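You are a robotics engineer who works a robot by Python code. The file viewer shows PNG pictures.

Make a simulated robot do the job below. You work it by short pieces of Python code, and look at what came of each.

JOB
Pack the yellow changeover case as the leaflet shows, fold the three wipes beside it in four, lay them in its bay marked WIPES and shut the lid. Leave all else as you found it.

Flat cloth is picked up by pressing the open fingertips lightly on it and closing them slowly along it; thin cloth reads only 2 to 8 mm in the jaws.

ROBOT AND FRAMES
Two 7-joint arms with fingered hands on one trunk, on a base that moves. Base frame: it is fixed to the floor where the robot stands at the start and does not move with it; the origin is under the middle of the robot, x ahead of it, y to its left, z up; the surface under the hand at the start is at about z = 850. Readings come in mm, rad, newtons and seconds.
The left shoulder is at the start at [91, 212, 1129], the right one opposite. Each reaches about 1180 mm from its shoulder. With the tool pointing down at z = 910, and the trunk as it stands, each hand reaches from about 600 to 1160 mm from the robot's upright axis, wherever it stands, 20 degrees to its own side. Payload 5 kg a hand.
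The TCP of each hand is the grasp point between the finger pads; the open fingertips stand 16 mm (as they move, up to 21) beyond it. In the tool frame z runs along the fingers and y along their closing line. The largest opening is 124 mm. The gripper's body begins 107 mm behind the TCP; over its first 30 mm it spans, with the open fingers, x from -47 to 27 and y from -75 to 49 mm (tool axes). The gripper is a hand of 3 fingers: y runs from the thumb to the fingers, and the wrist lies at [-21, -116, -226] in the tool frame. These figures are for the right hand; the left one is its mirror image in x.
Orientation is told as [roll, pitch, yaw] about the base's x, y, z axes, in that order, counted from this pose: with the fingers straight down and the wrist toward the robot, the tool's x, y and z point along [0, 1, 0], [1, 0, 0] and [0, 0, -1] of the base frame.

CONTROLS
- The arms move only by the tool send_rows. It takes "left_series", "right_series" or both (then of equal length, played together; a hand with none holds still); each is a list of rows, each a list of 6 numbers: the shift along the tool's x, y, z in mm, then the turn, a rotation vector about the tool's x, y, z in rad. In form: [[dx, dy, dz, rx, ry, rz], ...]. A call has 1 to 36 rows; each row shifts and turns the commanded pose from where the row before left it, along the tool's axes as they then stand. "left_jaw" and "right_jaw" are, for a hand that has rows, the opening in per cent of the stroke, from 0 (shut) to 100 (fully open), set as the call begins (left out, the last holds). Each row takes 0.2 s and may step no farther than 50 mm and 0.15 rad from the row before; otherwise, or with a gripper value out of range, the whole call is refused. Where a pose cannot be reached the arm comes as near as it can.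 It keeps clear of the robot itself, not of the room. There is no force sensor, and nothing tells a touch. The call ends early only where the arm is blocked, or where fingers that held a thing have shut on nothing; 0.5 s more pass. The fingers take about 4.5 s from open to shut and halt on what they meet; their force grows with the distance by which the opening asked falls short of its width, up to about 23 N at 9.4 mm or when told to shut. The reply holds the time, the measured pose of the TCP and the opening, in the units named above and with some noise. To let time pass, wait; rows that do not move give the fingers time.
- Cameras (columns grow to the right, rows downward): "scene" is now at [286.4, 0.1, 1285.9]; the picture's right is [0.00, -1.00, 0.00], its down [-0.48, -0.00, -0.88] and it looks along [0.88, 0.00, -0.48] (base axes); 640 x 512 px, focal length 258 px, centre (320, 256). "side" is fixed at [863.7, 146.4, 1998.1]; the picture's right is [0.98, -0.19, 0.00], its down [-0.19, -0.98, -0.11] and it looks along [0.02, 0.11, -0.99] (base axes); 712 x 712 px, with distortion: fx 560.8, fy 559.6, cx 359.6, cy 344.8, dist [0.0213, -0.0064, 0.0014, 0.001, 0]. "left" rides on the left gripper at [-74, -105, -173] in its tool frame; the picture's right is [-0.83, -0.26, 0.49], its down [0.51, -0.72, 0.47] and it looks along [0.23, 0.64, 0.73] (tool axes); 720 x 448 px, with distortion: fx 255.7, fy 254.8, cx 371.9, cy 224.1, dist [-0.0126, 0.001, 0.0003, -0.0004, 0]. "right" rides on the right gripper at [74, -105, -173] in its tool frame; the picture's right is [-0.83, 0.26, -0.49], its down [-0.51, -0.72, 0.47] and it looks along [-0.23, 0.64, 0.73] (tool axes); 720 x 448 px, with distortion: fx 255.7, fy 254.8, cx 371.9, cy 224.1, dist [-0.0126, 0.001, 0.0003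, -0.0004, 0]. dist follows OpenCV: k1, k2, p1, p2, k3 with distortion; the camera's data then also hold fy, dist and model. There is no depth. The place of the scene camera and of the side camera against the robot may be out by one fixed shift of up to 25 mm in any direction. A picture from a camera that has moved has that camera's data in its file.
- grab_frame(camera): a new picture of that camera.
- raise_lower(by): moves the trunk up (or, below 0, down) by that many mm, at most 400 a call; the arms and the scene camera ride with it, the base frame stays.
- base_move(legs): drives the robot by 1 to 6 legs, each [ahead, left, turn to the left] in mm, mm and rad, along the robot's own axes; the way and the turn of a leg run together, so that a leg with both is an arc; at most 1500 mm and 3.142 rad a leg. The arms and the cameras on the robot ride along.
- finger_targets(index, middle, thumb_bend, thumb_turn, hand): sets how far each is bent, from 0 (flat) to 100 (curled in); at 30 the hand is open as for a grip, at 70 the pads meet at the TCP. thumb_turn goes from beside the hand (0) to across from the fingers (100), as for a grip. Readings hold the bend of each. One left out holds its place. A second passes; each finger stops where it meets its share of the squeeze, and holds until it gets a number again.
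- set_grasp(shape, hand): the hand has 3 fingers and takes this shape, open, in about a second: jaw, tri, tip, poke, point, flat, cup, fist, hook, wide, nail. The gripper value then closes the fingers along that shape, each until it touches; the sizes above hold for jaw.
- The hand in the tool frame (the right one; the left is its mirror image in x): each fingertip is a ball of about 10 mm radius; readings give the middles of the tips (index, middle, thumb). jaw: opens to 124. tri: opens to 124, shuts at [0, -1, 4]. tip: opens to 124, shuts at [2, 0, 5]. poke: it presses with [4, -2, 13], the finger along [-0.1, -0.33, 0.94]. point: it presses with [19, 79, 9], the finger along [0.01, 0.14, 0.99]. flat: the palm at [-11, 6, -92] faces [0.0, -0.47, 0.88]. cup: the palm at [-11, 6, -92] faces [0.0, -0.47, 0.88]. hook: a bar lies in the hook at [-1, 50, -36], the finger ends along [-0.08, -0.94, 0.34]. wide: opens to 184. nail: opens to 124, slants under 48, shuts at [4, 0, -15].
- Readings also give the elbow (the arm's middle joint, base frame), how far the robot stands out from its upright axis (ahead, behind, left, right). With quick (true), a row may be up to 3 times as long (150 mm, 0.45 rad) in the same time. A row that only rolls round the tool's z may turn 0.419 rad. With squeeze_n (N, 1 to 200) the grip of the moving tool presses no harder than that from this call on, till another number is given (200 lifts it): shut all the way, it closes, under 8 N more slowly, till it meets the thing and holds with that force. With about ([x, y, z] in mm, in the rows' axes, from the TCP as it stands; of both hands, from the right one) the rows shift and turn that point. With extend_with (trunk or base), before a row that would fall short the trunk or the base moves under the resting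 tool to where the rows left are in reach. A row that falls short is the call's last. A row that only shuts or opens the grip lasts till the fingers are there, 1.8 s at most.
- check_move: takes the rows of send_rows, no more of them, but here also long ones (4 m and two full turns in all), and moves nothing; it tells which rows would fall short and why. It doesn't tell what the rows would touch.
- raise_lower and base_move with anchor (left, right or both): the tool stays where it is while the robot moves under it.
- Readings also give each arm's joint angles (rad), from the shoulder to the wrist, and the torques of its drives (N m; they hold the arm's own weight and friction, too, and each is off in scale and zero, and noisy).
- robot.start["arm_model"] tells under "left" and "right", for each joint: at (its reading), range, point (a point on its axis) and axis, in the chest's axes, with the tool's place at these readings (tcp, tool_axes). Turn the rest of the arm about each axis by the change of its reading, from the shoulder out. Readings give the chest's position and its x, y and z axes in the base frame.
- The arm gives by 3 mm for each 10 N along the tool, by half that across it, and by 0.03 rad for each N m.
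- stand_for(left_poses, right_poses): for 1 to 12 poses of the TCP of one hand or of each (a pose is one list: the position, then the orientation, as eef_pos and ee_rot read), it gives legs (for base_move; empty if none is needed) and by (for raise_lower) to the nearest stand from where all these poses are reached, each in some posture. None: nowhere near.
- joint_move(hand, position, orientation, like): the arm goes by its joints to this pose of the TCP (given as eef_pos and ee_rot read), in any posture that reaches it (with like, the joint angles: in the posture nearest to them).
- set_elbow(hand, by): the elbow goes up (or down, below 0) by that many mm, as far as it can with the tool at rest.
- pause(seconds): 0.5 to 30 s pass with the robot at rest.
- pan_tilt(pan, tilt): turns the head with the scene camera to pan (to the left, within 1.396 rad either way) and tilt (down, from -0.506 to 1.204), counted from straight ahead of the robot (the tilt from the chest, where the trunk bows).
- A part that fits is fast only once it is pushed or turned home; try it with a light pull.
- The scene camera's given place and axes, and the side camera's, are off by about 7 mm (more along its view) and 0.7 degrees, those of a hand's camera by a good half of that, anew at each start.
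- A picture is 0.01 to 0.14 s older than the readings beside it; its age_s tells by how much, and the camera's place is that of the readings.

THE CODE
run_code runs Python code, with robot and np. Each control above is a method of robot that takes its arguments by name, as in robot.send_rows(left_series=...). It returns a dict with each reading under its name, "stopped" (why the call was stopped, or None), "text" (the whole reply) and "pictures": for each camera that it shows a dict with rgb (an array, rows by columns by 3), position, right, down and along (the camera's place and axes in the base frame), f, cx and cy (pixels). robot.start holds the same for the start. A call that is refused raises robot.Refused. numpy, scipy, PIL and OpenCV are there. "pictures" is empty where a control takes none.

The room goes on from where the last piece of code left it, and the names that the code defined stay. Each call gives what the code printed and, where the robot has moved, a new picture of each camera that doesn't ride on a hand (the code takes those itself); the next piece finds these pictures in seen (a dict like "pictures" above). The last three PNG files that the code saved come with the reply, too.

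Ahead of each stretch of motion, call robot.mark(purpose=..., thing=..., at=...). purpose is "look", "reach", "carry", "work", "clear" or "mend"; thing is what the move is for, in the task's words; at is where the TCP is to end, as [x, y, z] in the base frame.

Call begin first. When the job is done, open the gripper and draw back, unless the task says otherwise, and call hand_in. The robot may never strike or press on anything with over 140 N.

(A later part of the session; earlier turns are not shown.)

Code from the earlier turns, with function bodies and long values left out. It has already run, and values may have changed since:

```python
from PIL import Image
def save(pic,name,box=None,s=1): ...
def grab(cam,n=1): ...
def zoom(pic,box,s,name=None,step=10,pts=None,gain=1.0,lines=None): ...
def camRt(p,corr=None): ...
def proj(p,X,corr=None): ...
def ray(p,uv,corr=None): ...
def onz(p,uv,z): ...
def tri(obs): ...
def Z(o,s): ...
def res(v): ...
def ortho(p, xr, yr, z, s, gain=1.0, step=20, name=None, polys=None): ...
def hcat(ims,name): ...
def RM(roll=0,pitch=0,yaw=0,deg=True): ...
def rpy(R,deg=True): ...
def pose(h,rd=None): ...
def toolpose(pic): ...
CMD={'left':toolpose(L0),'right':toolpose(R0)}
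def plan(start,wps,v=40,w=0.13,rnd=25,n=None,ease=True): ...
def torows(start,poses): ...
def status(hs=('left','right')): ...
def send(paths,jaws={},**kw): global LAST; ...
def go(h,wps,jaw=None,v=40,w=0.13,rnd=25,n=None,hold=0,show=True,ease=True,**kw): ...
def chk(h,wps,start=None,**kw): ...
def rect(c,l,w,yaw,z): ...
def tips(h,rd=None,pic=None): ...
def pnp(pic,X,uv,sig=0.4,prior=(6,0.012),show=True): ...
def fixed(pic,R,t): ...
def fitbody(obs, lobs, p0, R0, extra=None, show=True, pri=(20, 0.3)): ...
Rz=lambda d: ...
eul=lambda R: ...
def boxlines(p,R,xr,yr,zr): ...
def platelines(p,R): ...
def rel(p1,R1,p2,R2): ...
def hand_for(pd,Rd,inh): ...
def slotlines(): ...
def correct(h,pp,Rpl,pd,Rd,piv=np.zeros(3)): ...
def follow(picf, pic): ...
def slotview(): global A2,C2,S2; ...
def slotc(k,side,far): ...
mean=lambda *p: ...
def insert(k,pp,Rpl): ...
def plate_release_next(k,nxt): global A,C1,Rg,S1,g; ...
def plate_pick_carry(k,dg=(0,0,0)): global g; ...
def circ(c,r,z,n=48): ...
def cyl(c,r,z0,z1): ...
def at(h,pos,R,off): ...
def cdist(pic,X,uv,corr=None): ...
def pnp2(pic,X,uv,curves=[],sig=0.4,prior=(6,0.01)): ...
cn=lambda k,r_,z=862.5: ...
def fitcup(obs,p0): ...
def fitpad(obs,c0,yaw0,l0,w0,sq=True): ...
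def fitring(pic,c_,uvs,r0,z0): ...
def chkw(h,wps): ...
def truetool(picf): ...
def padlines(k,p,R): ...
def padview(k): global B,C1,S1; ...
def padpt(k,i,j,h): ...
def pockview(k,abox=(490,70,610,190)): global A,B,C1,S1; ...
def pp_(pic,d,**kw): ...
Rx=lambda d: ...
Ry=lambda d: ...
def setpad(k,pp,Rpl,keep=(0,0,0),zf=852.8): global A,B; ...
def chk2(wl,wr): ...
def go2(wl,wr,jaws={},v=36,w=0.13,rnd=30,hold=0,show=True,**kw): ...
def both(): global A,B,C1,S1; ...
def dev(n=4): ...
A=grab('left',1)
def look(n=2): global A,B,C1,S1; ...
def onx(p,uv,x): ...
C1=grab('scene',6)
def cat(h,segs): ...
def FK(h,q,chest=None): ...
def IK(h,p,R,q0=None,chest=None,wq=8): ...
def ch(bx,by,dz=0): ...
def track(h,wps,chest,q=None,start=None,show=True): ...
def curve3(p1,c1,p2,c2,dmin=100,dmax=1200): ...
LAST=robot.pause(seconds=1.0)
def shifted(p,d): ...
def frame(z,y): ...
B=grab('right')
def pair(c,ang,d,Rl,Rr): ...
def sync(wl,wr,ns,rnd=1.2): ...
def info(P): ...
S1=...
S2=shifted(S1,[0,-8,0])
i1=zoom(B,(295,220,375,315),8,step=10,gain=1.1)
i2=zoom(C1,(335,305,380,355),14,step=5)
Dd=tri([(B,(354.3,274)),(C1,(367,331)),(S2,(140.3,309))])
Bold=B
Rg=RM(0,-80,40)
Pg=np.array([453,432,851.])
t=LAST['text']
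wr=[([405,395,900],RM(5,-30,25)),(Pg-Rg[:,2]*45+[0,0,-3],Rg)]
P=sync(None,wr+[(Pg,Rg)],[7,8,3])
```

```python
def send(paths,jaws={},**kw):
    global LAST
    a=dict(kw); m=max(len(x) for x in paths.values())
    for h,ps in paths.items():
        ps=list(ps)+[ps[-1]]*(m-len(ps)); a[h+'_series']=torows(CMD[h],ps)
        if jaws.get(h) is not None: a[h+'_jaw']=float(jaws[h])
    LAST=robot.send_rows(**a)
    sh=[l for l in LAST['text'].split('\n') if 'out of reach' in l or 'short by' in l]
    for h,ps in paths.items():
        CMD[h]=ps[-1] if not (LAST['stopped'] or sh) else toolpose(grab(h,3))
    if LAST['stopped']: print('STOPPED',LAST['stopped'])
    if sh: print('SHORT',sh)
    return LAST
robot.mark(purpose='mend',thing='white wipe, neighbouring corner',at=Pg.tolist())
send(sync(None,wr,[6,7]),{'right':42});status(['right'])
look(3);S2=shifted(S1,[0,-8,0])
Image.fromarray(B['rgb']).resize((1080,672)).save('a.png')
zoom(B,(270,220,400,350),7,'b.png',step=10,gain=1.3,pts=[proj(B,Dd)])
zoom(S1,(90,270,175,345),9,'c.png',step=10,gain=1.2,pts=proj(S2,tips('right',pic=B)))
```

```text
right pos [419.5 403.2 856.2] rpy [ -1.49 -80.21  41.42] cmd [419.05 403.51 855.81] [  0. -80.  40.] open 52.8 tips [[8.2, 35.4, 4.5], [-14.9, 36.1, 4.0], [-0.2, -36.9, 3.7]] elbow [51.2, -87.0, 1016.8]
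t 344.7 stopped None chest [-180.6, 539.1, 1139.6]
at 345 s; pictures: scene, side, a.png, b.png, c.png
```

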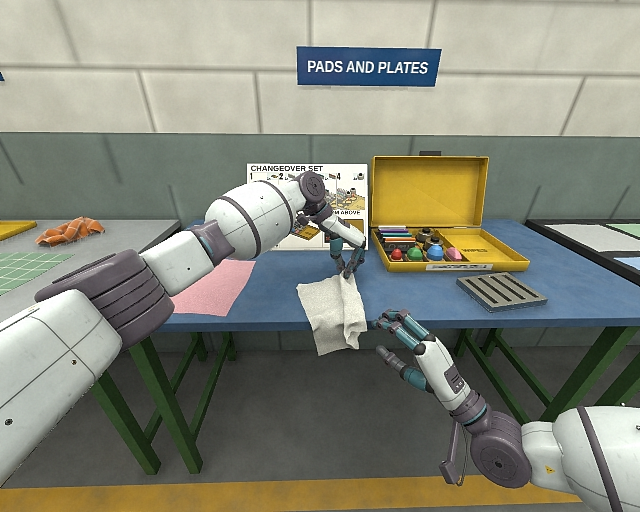

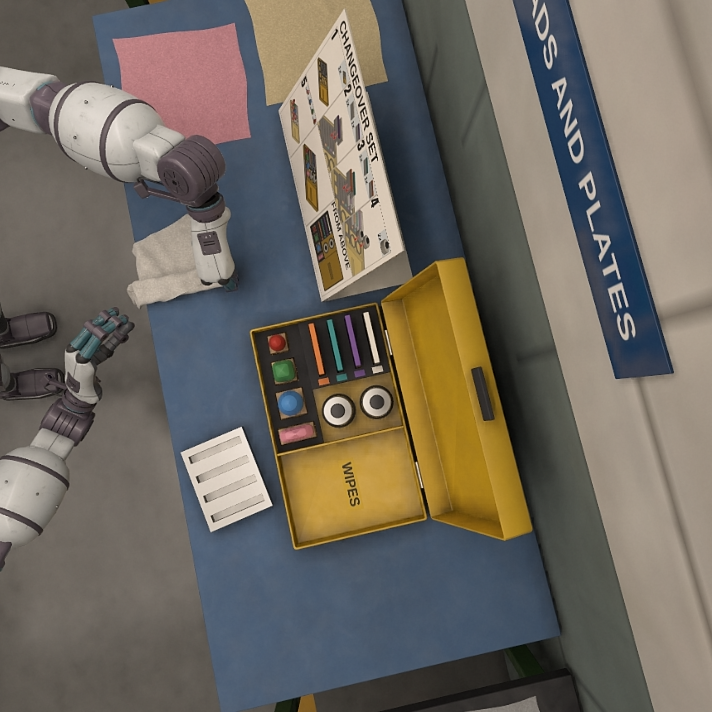

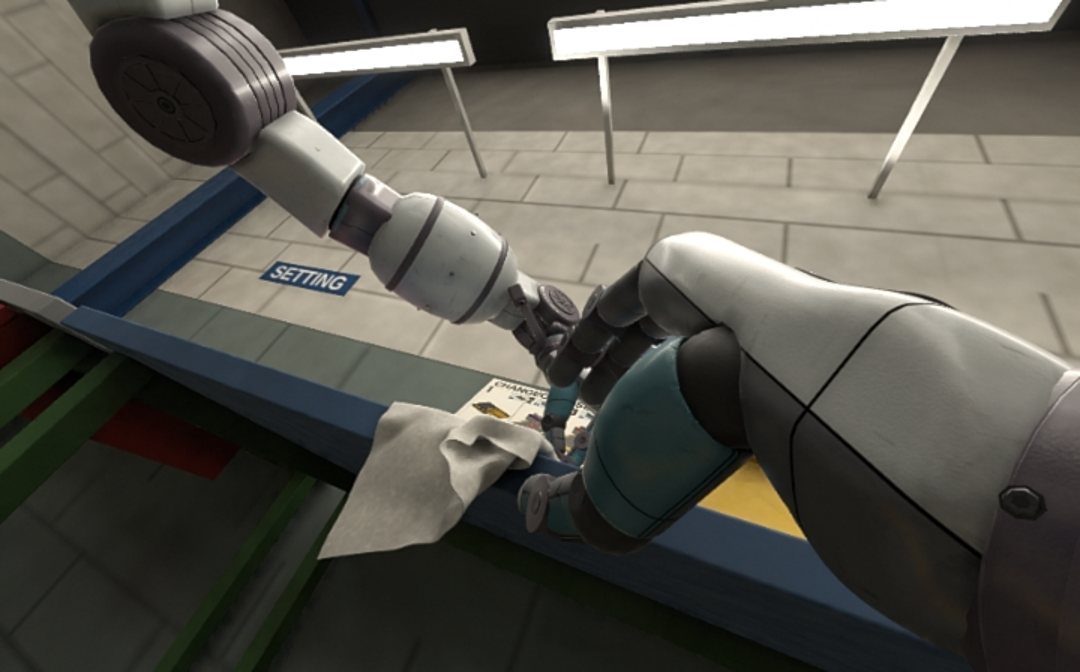

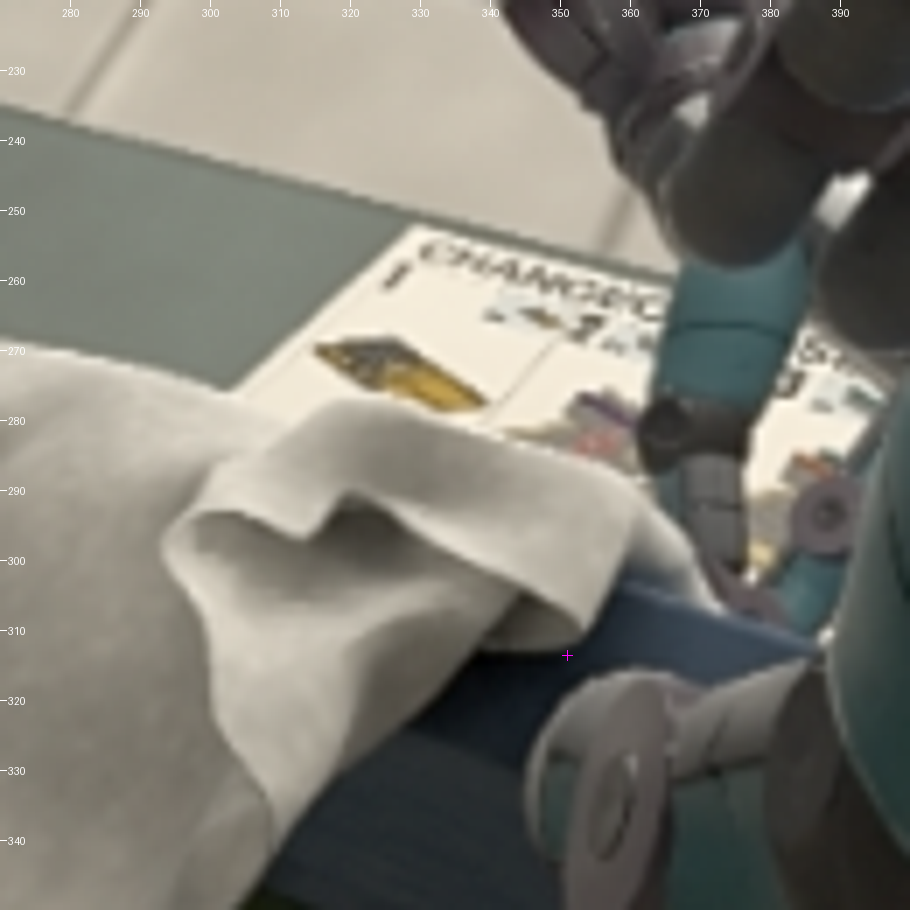

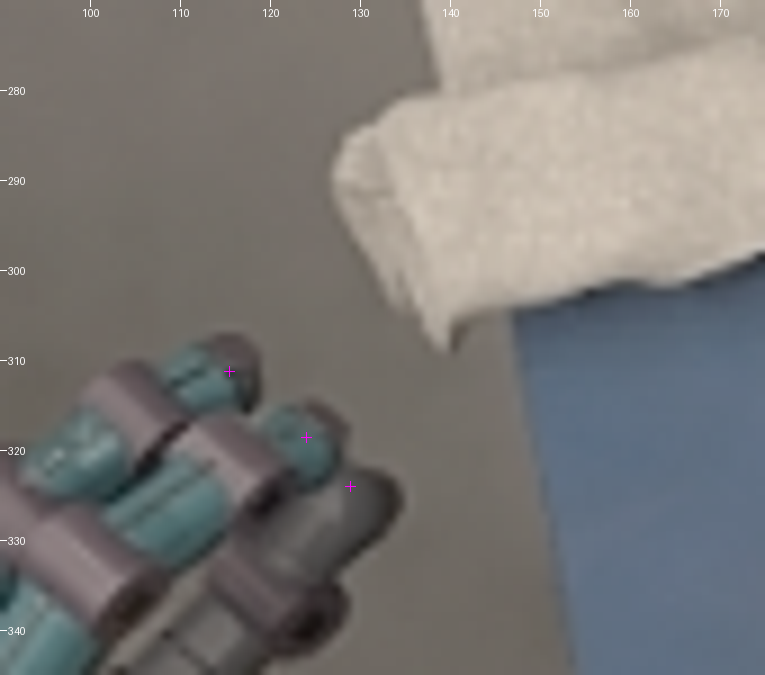

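```python
def plane_of(p,uvs):
    t,d=ray(p,np.array(uvs,float)); d=d/np.linalg.norm(d,axis=1)[:,None]; n=np.linalg.svd(d)[2][-1]; return n,n@t
n1,c1=plane_of(Bold,[(105,207.5),(240,231.5),(356,256.5),(365,258.3)])
n2,c2=plane_of(B,[(260,270),(359,303),(386,313),(540,360)])
for y in (400,430,560): print(y,np.linalg.solve(np.array([n1,n2,[0,1,0]]),[c1,c2,y]))
for a,b in [((354.3,274),(353,311)),((324,269),(320,290)),((309,289),(293,297)),((330,305),(309,340)),((342,274),(345,305))]:
    X=tri([(Bold,a),(B,b)]);print(X,proj(Bold,X)-a,proj(B,X)-b)
print(tips('right',pic=B))
```

```text
400 [470.06 400.   851.41]
430 [469.14 430.   851.76]
560 [465.17 560.   853.27]
[452.81 425.62 838.41] [ 0.85 -0.3 ] [-0.68  0.09]
[444.47 462.39 845.57] [ 1.63 -0.7 ] [-1.51  0.08]
[427.6  474.   828.28] [ 1.31 -0.66] [-1.2  -0.02]
[433.4  444.45 801.59] [ 1.35 -0.63] [-1.02  0.02]
[450.61 436.9  839.81] [ 4.31 -1.61] [-3.6  0.4]
[[422.73 415.72 890.07]
 [437.26 397.76 890.91]
 [418.3  400.84 818.96]]
at 345 s; pictures: none, as the robot has not moved
```

```python
Rg=RM(0,-82,40)
go('right',[([440,417,851],Rg),([457.5,433,851],Rg)],v=14,rnd=8,show=False)
B=grab('right');i1=zoom(B,(290,220,420,350),5,step=10,gain=1.3);print(toolpose(B)[0])
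ps=cat('right',[(None,2),([([453.5,432,857],Rg)],5),(None,3)])
send({'right':ps},{'right':0});status(['right'])
look(1)
i2=zoom(B,(290,220,420,350),5,step=10,gain=1.3);hcat([i1,i2],'a.png')
i1=zoom(S1,(110,270,175,335),9,step=10,gain=1.2);i2=zoom(C1,(335,305,395,360),11,step=5);hcat([i1,i2],'b.png')
zoom(A,(480,100,680,230),4.5,'c.png',step=0)
```

```text
[458.21 431.95 851.84]
right pos [453.8 431.7 857.7] rpy [ -0.97 -81.99  40.97] cmd [453.5 432.  857. ] [  0. -82.  40.] open 0.0 tips [[7.7, 7.0, 6.2], [-16.1, 7.7, 4.9], [-3.5, -9.1, 3.0]] elbow [86.9, -62.0, 1003.0]
t 351.1 stopped None chest [-180.8, 539.1, 1139.7]
at 353 s; pictures: scene, side, a.png, b.png, c.png
```

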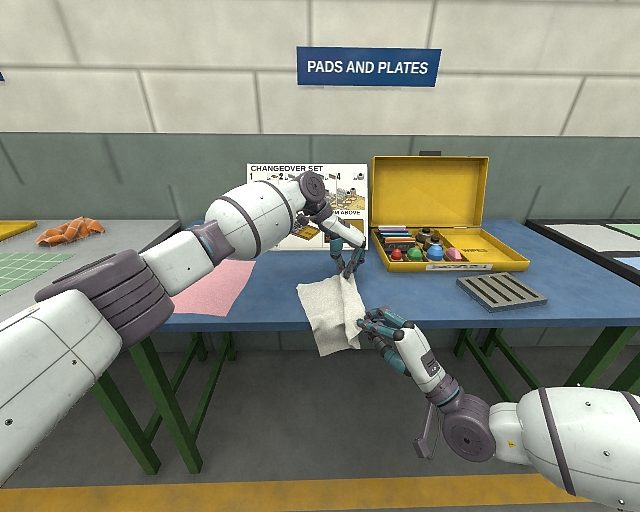

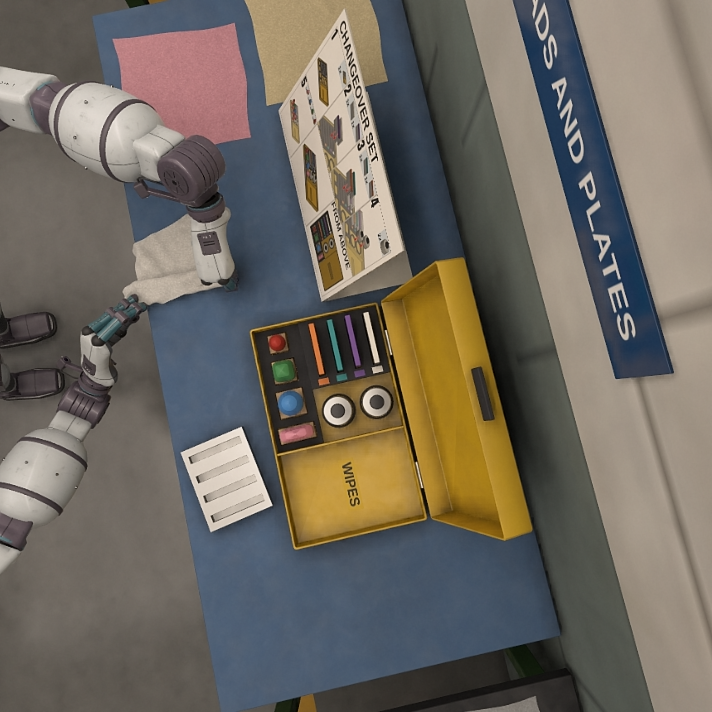

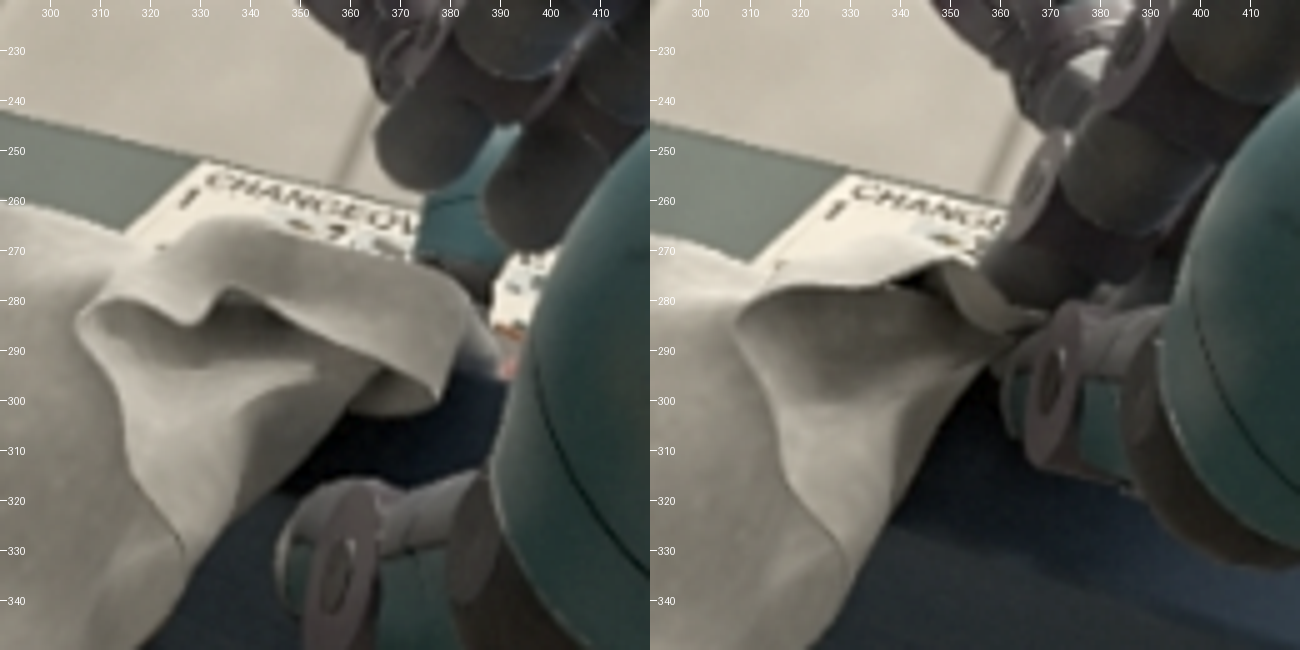

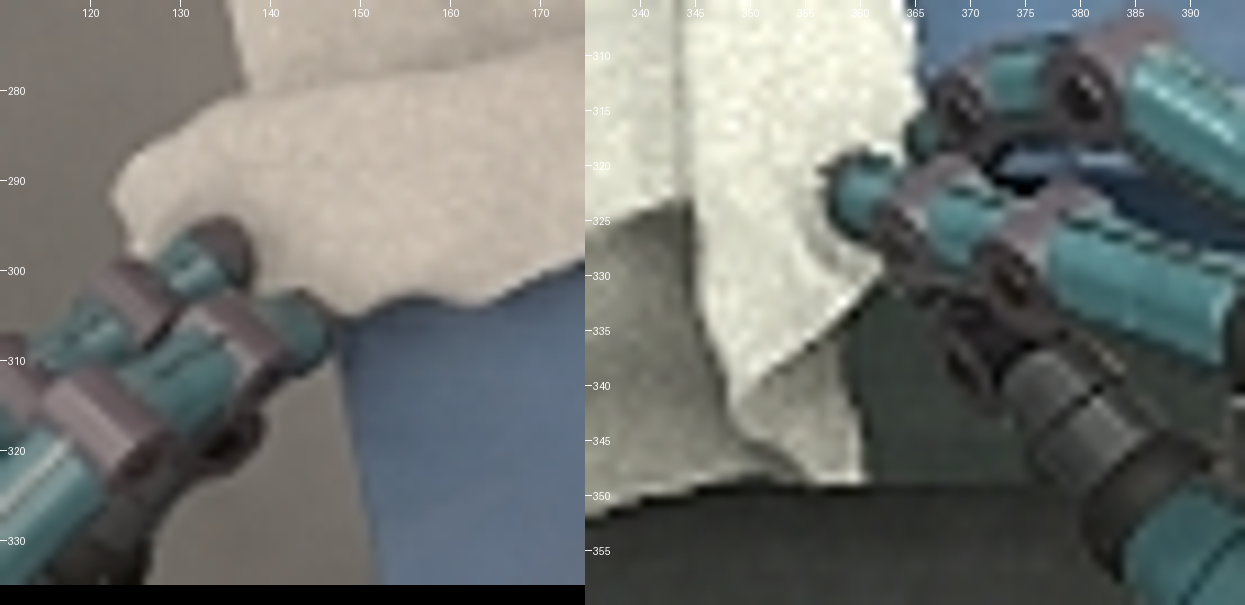

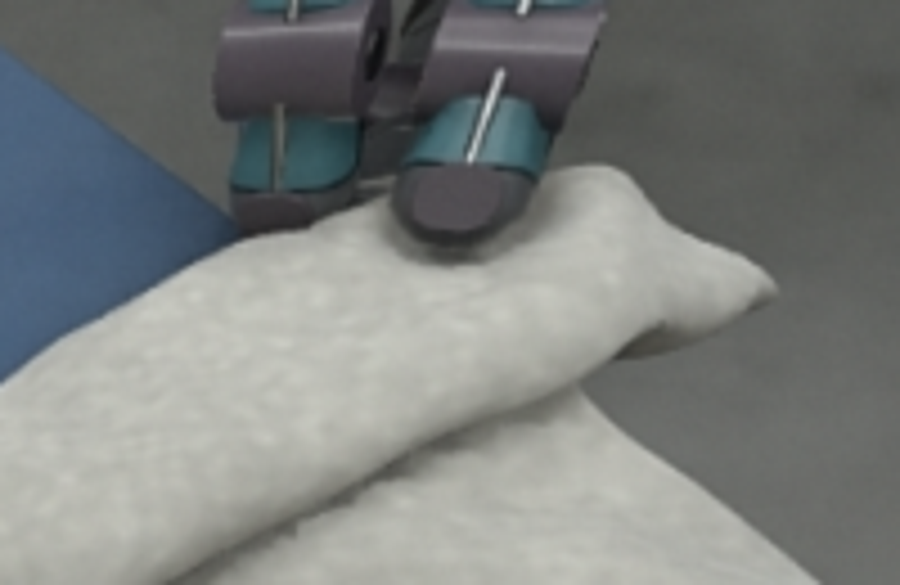

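```python
robot.mark(purpose='work',thing='white wipe, first fold',at=[560,440,1135])
wl=[([655,462,930],RM(0,0,-90)),([668,440,1135],RM(0,5,-90))]
wr=[([458,436,925],RM(-5,-55,55)),([456,440,1135],RM(-25,0,90))]
P=sync(wl,wr,[6,11]);r=info(P);track('right',wr,None)
if 'every row' in r['text']:
    send(P);status()
    look(1)
    Image.fromarray(A['rgb']).resize((1080,672)).save('a.png');Image.fromarray(B['rgb']).resize((1080,672)).save('b.png')
    i4=zoom(C1,(300,150,440,350),4,step=20);i3=zoom(S1,(20,200,240,350),4,step=20);hcat([i4,i3],'c.png')
```

```text
left 20 max step 18.8 mm 0.008 rad
right 20 max step 19.1 mm 0.098 rad
dist [197, 197, 197, 198, 198, 198, 198, 199, 200, 201, 202, 203, 204, 206, 207, 208, 209, 210, 211, 212]
right hand would fall short: row 12, 13, 14 (row 12: joint 3, 7 at its end (1 is at the shoulder); short by 20.0 mm and 0.105 rad; another posture of the arm reaches the last pose; with extend_with the robot looks for a place from which the rows are in reach)
right [458 436 925] err 0.0 q [2.08, 1.17, -1.87, 2.11, -1.54, -0.35, 2.84] elbow [  52. -100. 1099.] wrist [315. 229. 960.]
right [ 456  440 1135] err 0.0 q [2.71, 0.91, -1.77, 1.92, -1.13, 0.91, 2.41] elbow [ 117.  -27. 1289.] wrist [ 380.  324. 1348.]
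at 353 s; pictures: scene, side
```

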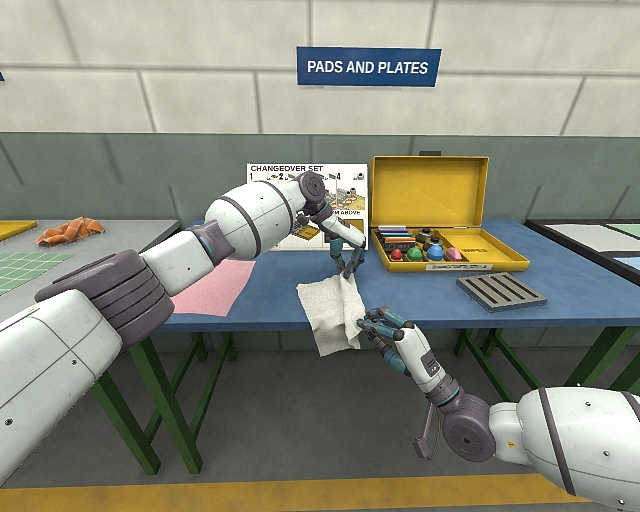

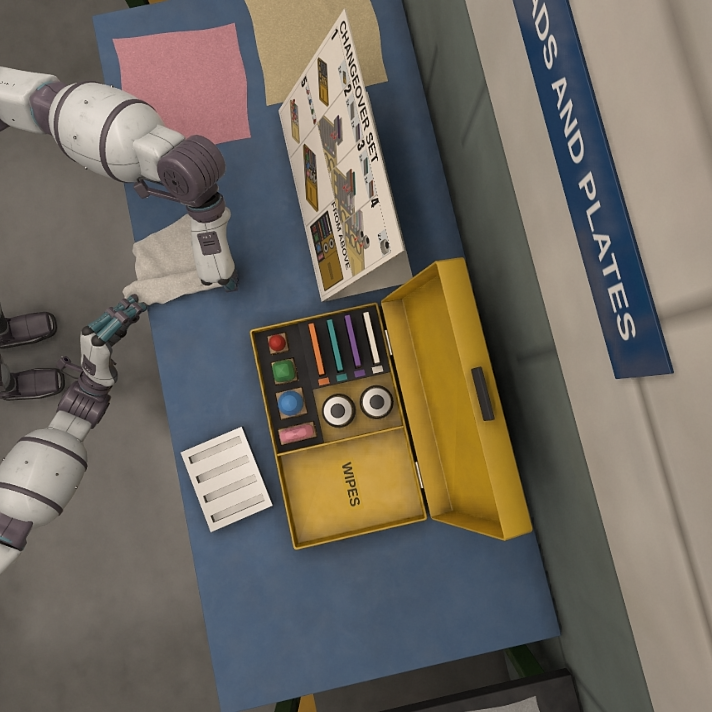

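```python
wl=[([655,462,915],RM(0,0,-90)),([668,455,985],RM(0,0,-90)),([672,447,1065],RM(0,3,-90)),([668,440,1135],RM(0,5,-90))]
wr=[([458,436,915],RM(3,-55,25)),([465,436,985],RM(0,-22,25)),([462,438,1065],RM(-10,-5,58)),([456,440,1135],RM(-22,0,88))]
P=sync(wl,wr,[5,5,5,5]);r=info(P);track('right',wr,None)
```

```text
left 23 max step 16.1 mm 0.010 rad
right 23 max step 16.0 mm 0.126 rad
dist [197, 197, 197, 198, 198, 198, 199, 200, 201, 202, 203, 204, 205, 206, 208, 209, 210, 210, 210, 211, 211, 211, 212]
every row is in reach
right [458 436 915] err 0.0 q [2.05, 1.11, -1.91, 2.29, -0.68, -0.82, 2.05] elbow [  78.  -85. 1088.] wrist [246. 300. 949.]
right [465 436 985] err 0.0 q [2.74, 0.94, -2.19, 2.25, 0.66, -0.71, 1.41] elbow [ 105.  -41. 1277.] wrist [ 300.  336. 1151.]
right [ 462  438 1065] err 0.0 q [2.87, 0.86, -2.12, 2.0, 1.8, -0.68, 0.02] elbow [ 105.  -14. 1333.] wrist [ 375.  333. 1280.]
right [ 456  440 1135] err 0.0 q [2.8, 0.88, -1.89, 1.9, 2.09, -0.89, -0.73] elbow [ 112.  -18. 1315.] wrist [ 387.  327. 1352.]
at 353 s; pictures: scene, side
```

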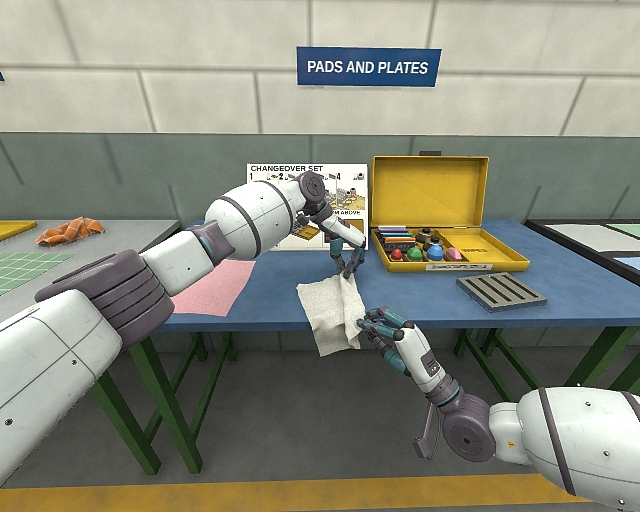

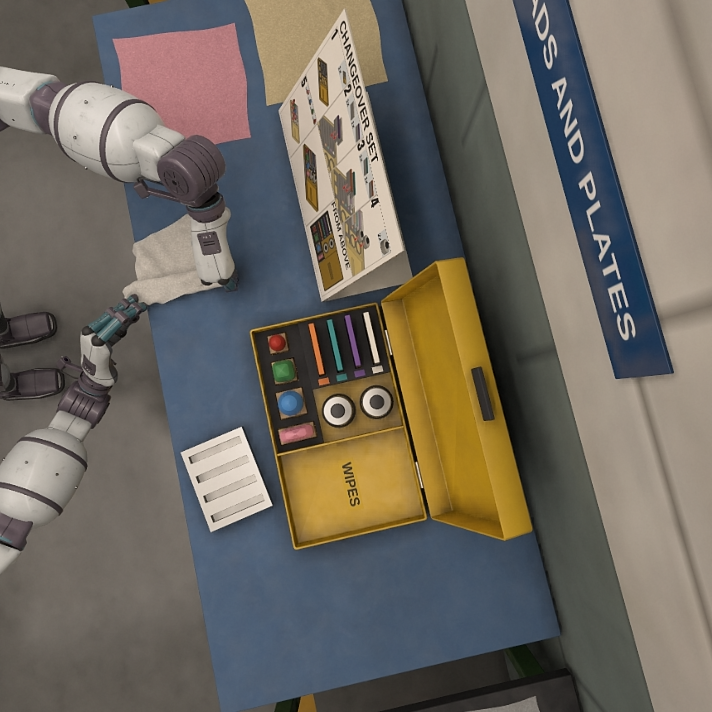

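```python
send(P);status()
look(1)
Image.fromarray(A['rgb']).resize((1080,672)).save('a.png');Image.fromarray(B['rgb']).resize((1080,672)).save('b.png')
i4=zoom(C1,(300,150,440,350),4,step=20);i3=zoom(S1,(20,200,240,350),4,step=20);hcat([i4,i3],'c.png')
```

```text
left pos [ 667.5  439.6 1134.6] rpy [ -0.17   4.93 -90.13] cmd [ 668.  440. 1135.] [  0.   5. -90.] open 0.0 tips [[-11.7, 0.3, 4.4], [14.0, 4.6, 6.0], [3.7, -4.7, 2.8]] elbow [300.1, 698.1, 1234.0]
right pos [ 455.   439.6 1135.3] rpy [-22.29  -0.11  87.89] cmd [ 456.  440. 1135.] [-22.   0.  88.] open 0.0 tips [[8.7, 2.0, 4.5], [-16.1, 7.7, 4.9], [-6.0, -4.0, 1.6]] elbow [132.1, -26.1, 1263.0]
t 357.7 stopped None chest [-180.9, 539.0, 1140.5]
at 359 s; pictures: scene, side, a.png, b.png, c.png
```

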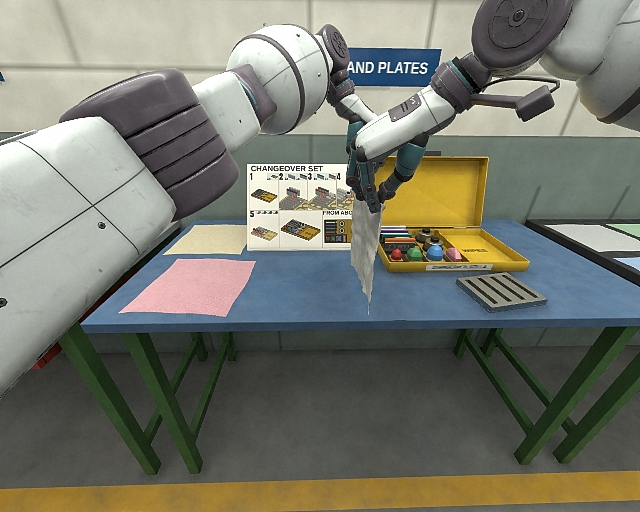

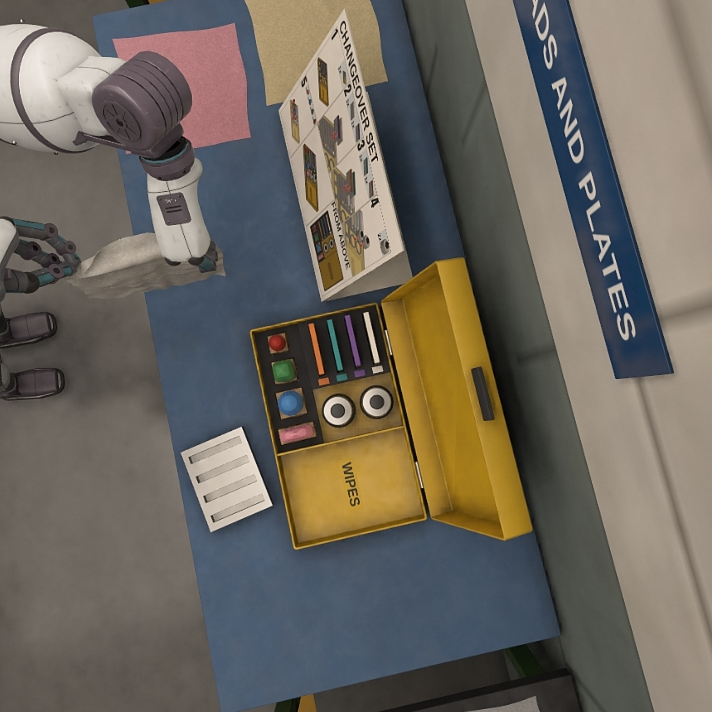

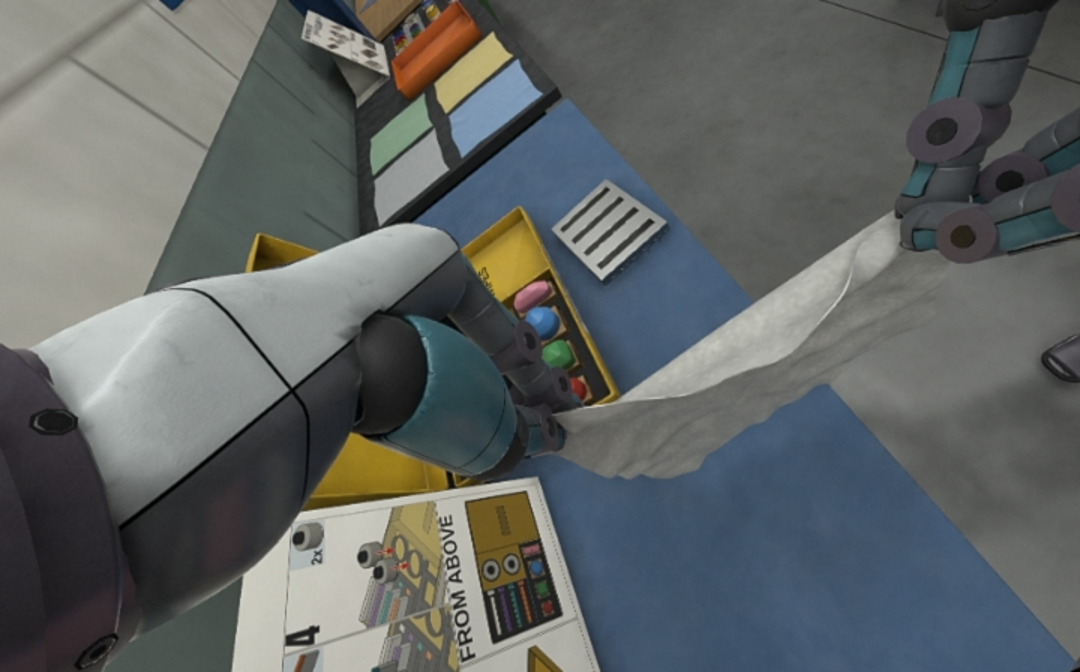

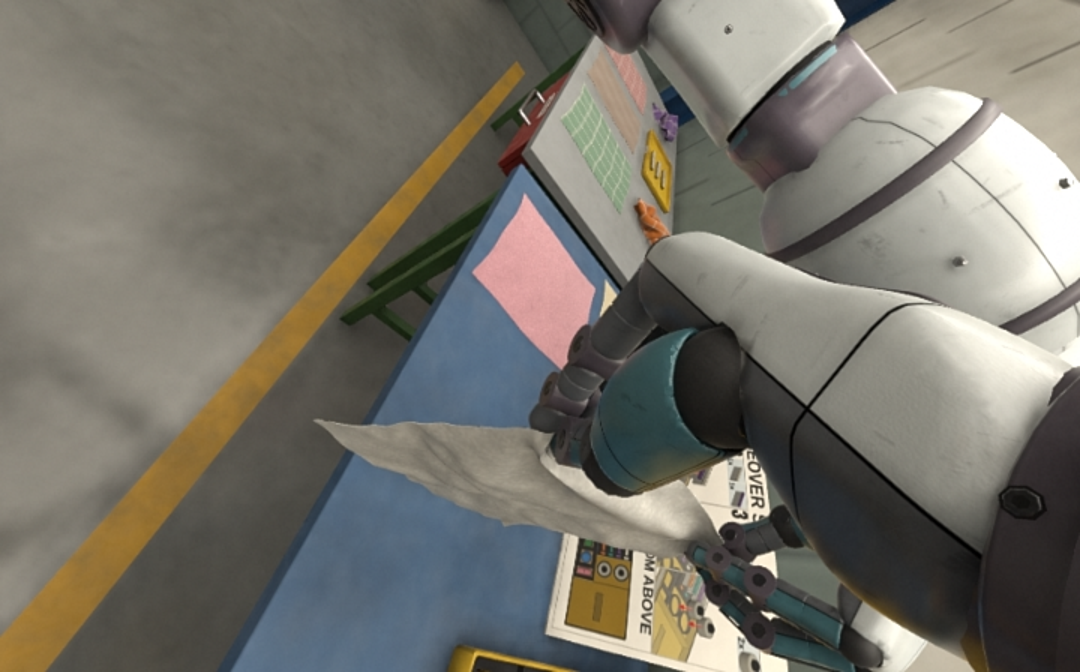

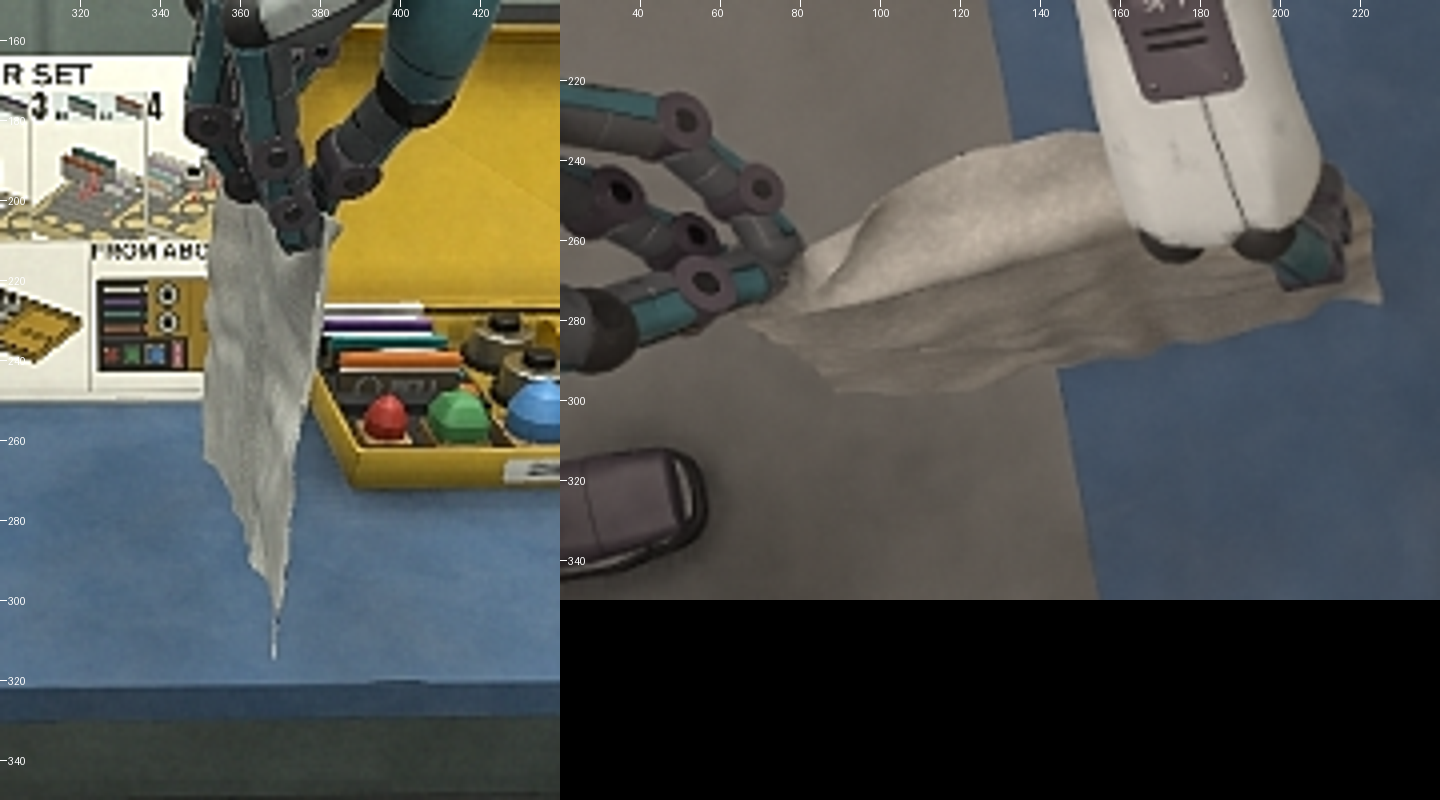

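```python
look(2);S2=shifted(S1,[0,-8,0])
Cc=tri([(C1,(368.5,314.5)),(B,(210,280))]);print('C',Cc,[proj(q,Cc) for q in (C1,B,S2,A)])
Bc=tri([(C1,(351,265)),(S2,(225.3,275.5))]);print('B',Bc,[proj(q,Bc) for q in (C1,B,S2,A)])
print(tips('left',pic=A),tips('right',pic=B))
zoom(A,(350,110,660,340),3.4,'a.png',step=20);zoom(B,(190,250,500,390),3.4,'b.png',step=20)
```

```text
C [398.51 440.8  928.75] [array([368.46, 314.47]), array([209.98, 280.01]), array([ 92.31, 297.59]), array([628.2 , 216.58])]
B [647.65 446.38 891.02] [array([351.31, 265.1 ]), array([331.51, 352.17]), array([225.32, 275.27]), array([455.1 , 312.04])]
[[ 656.31  441.05 1129.87]
 [ 682.    436.9  1127.73]
 [ 671.73  445.88 1131.82]] [[ 450.09  441.96 1128.52]
 [ 473.37  446.75 1137.63]
 [ 462.34  435.46 1136.78]]
at 359 s; pictures: a.png, b.png
```

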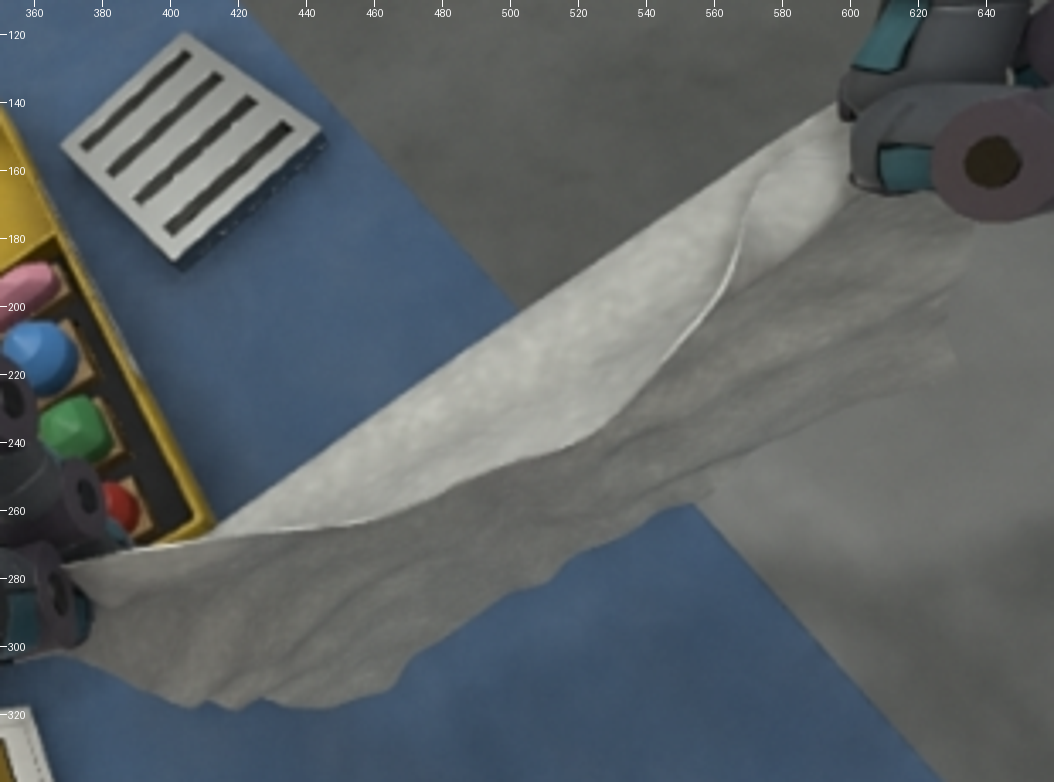

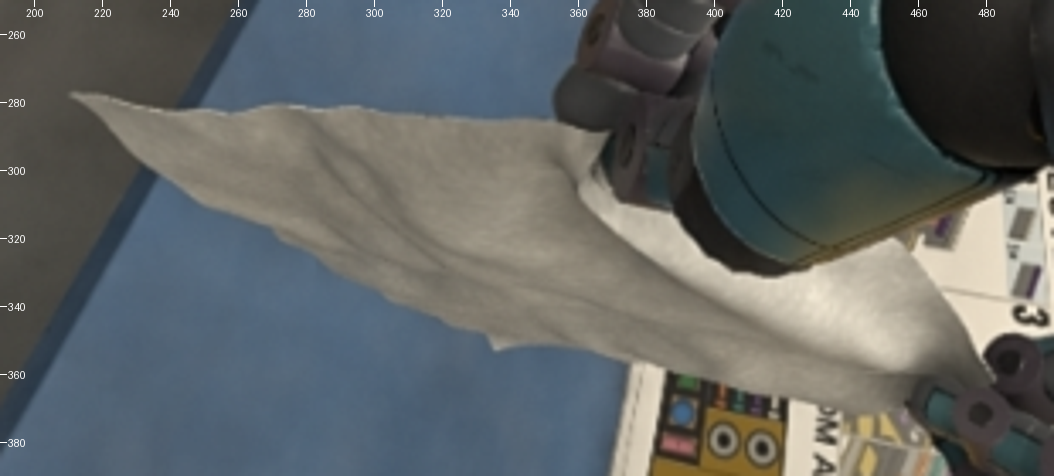

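```python
robot.mark(purpose='work',thing='white wipe, first fold',at=[566,470,950])
wl=[([672,612,1108],RM(0,0,-90)),([672,590,1072],RM(0,0,-90)),([672,468,966],RM(0,0,-90))]
wr=[([461,612,1076],RM(-22,0,88)),([461,590,1040],RM(-22,0,88)),([461,468,934],RM(-22,0,88))]
P=sync(wl,wr,[8,3,8]);r=info(P)
if 'every row' in r['text']:
    send(P);status()
    look(2);S2=shifted(S1,[0,-8,0])
    ortho(A,(400,740),(400,680),850,2.8,name='a.png');ortho(C1,(400,740),(400,680),848,2.8,name='b.png')
    ortho(S2,(400,740),(400,680),847,2.8,name='c.png')
```

```text
left 22 max step 21.8 mm 0.011 rad
right 22 max step 22.7 mm 0.000 rad
dist [211, 211, 211, 211, 212, 212, 212, 212, 213, 213, 213, 213, 213, 213, 213, 213, 213, 213, 213, 213, 213, 213]
every row is in reach
left pos [671.1 467.7 966.3] rpy [ -0.23   0.   -90.13] cmd [672. 468. 966.] [  0.   0. -90.] open 0.0 tips [[-11.7, 0.3, 4.4], [14.0, 4.6, 6.0], [3.7, -4.7, 2.8]] elbow [313.1, 798.1, 1120.2]
right pos [461.4 468.2 934. ] rpy [-22.23   0.    88.18] cmd [461. 468. 934.] [-22.   0.  88.] open 0.0 tips [[8.9, 1.9, 4.7], [-16.1, 7.7, 4.9], [-6.6, -5.1, 1.7]] elbow [160.0, -19.9, 1198.1]
t 364.1 stopped None chest [-180.1, 538.9, 1137.9]
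at 364 s; pictures: scene, side, a.png, b.png, c.png
```

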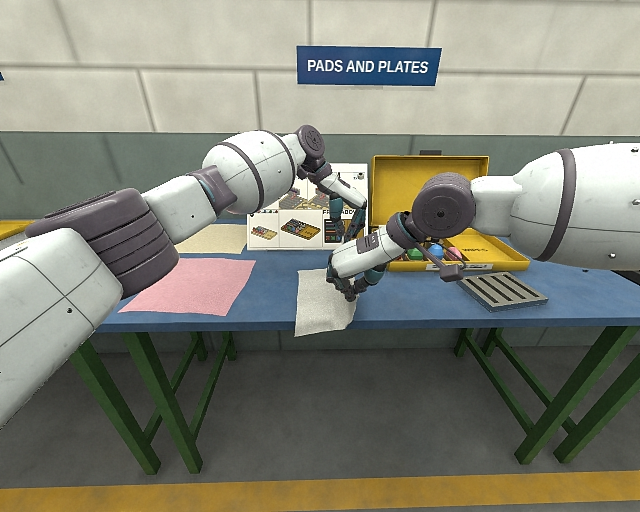

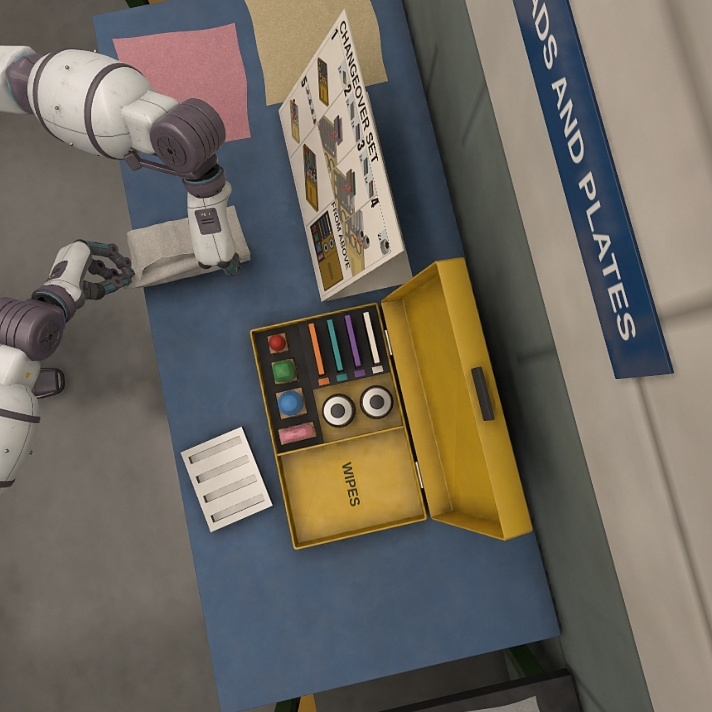

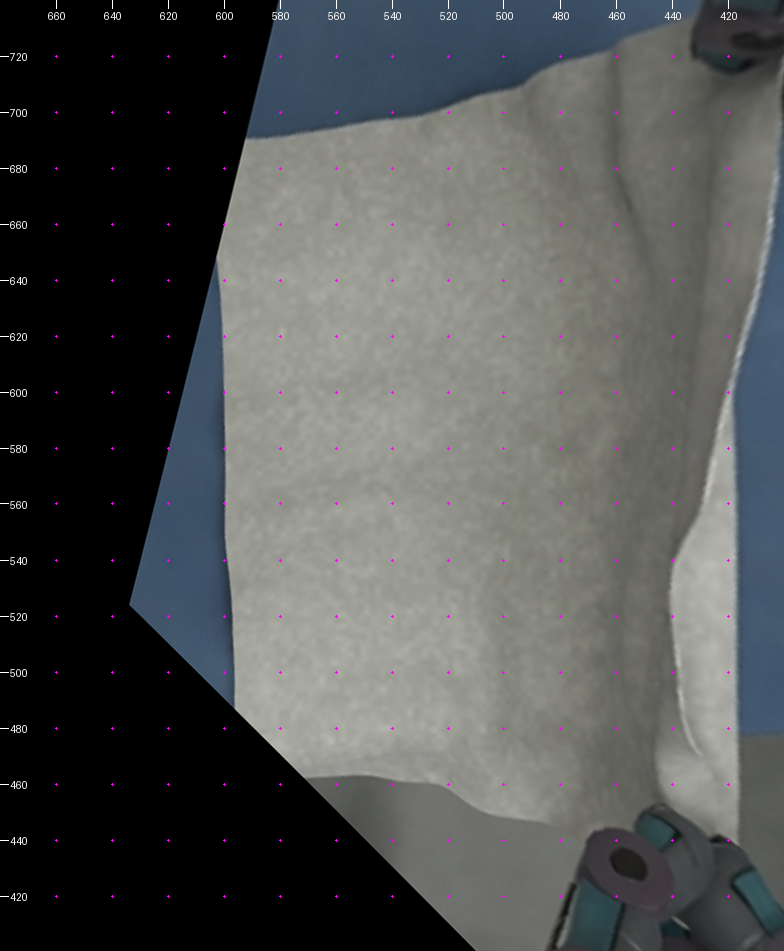

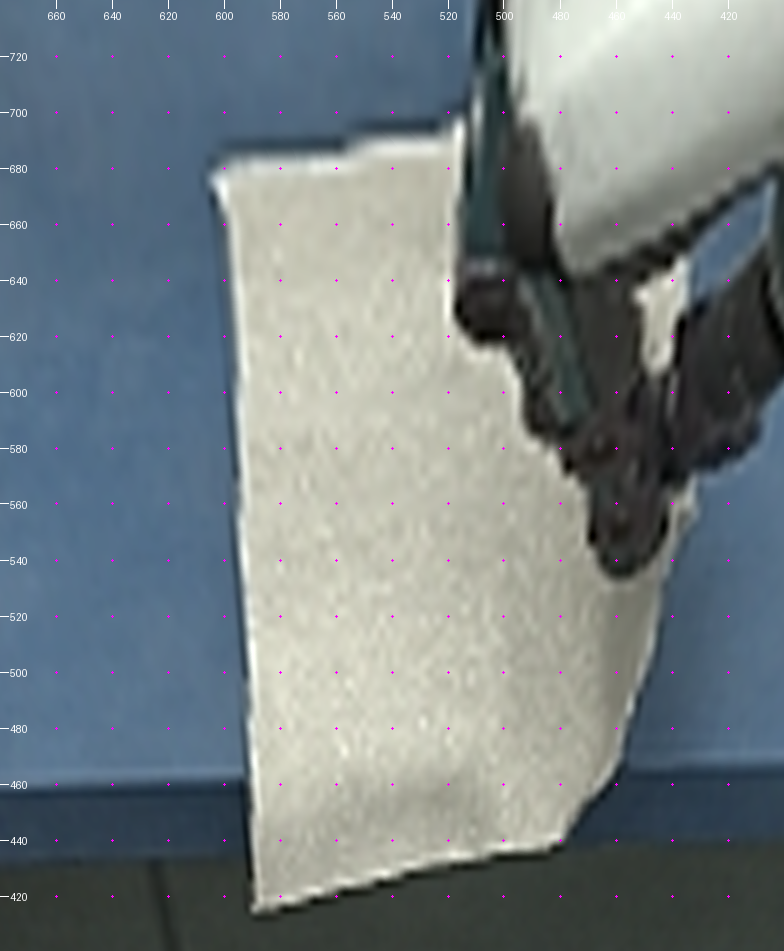

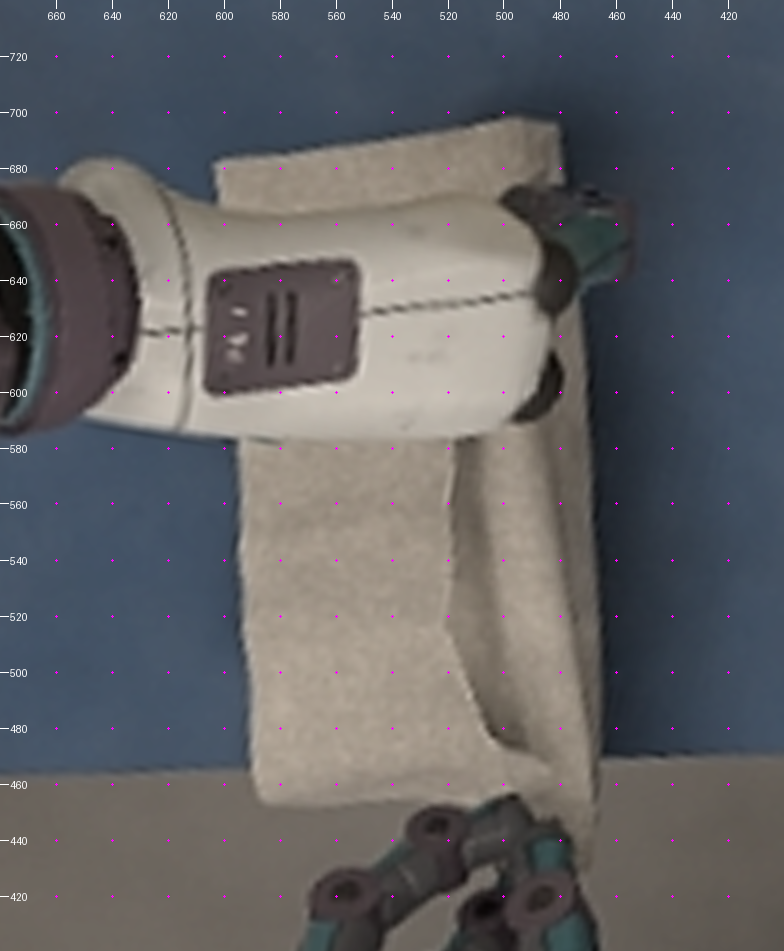

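```python
robot.mark(purpose='work',thing='white wipe, first fold',at=[560,558,876])
wl=[([669,535,935],RM(0,-8,-88)),([665,580,878],RM(0,-20,-87))]
wr=[([459,508,912],RM(-22,10,90)),([456,537,874],RM(-22,22,92))]
P=sync(wl,wr,[4,5]);r=info(P)
if 'every row' in r['text']:
    send(P);status()
    look(2);S2=shifted(S1,[0,-8,0])
    Image.fromarray(A['rgb']).resize((1080,672)).save('a.png');ortho(C1,(400,740),(400,680),848,2.8,name='b.png')
    ortho(S2,(400,740),(400,680),847,2.8,name='c.png')
```

```text
left 12 max step 17.5 mm 0.040 rad
right 12 max step 10.8 mm 0.042 rad
dist [213, 213, 212, 212, 212, 212, 212, 212, 212, 213, 213, 213]
every row is in reach
left pos [663.5 578.9 877.8] rpy [ -0.4 -20.  -86.8] cmd [665. 580. 878.] [  0. -20. -87.] open 0.0 tips [[-11.7, 0.3, 4.4], [14.0, 4.6, 6.0], [3.0, -5.7, 3.3]] elbow [265.0, 927.0, 1010.9]
right pos [456.5 536.1 874. ] rpy [-22.12  21.89  91.9 ] cmd [456. 537. 874.] [-22.  22.  92.] open 0.0 tips [[8.9, 1.9, 4.7], [-16.1, 7.7, 4.9], [-6.6, -5.1, 1.7]] elbow [248.1, 105.0, 1236.1]
t 367.0 stopped None chest [-180.8, 538.9, 1140.1]
at 367 s; pictures: scene, side, a.png, b.png, c.png
```

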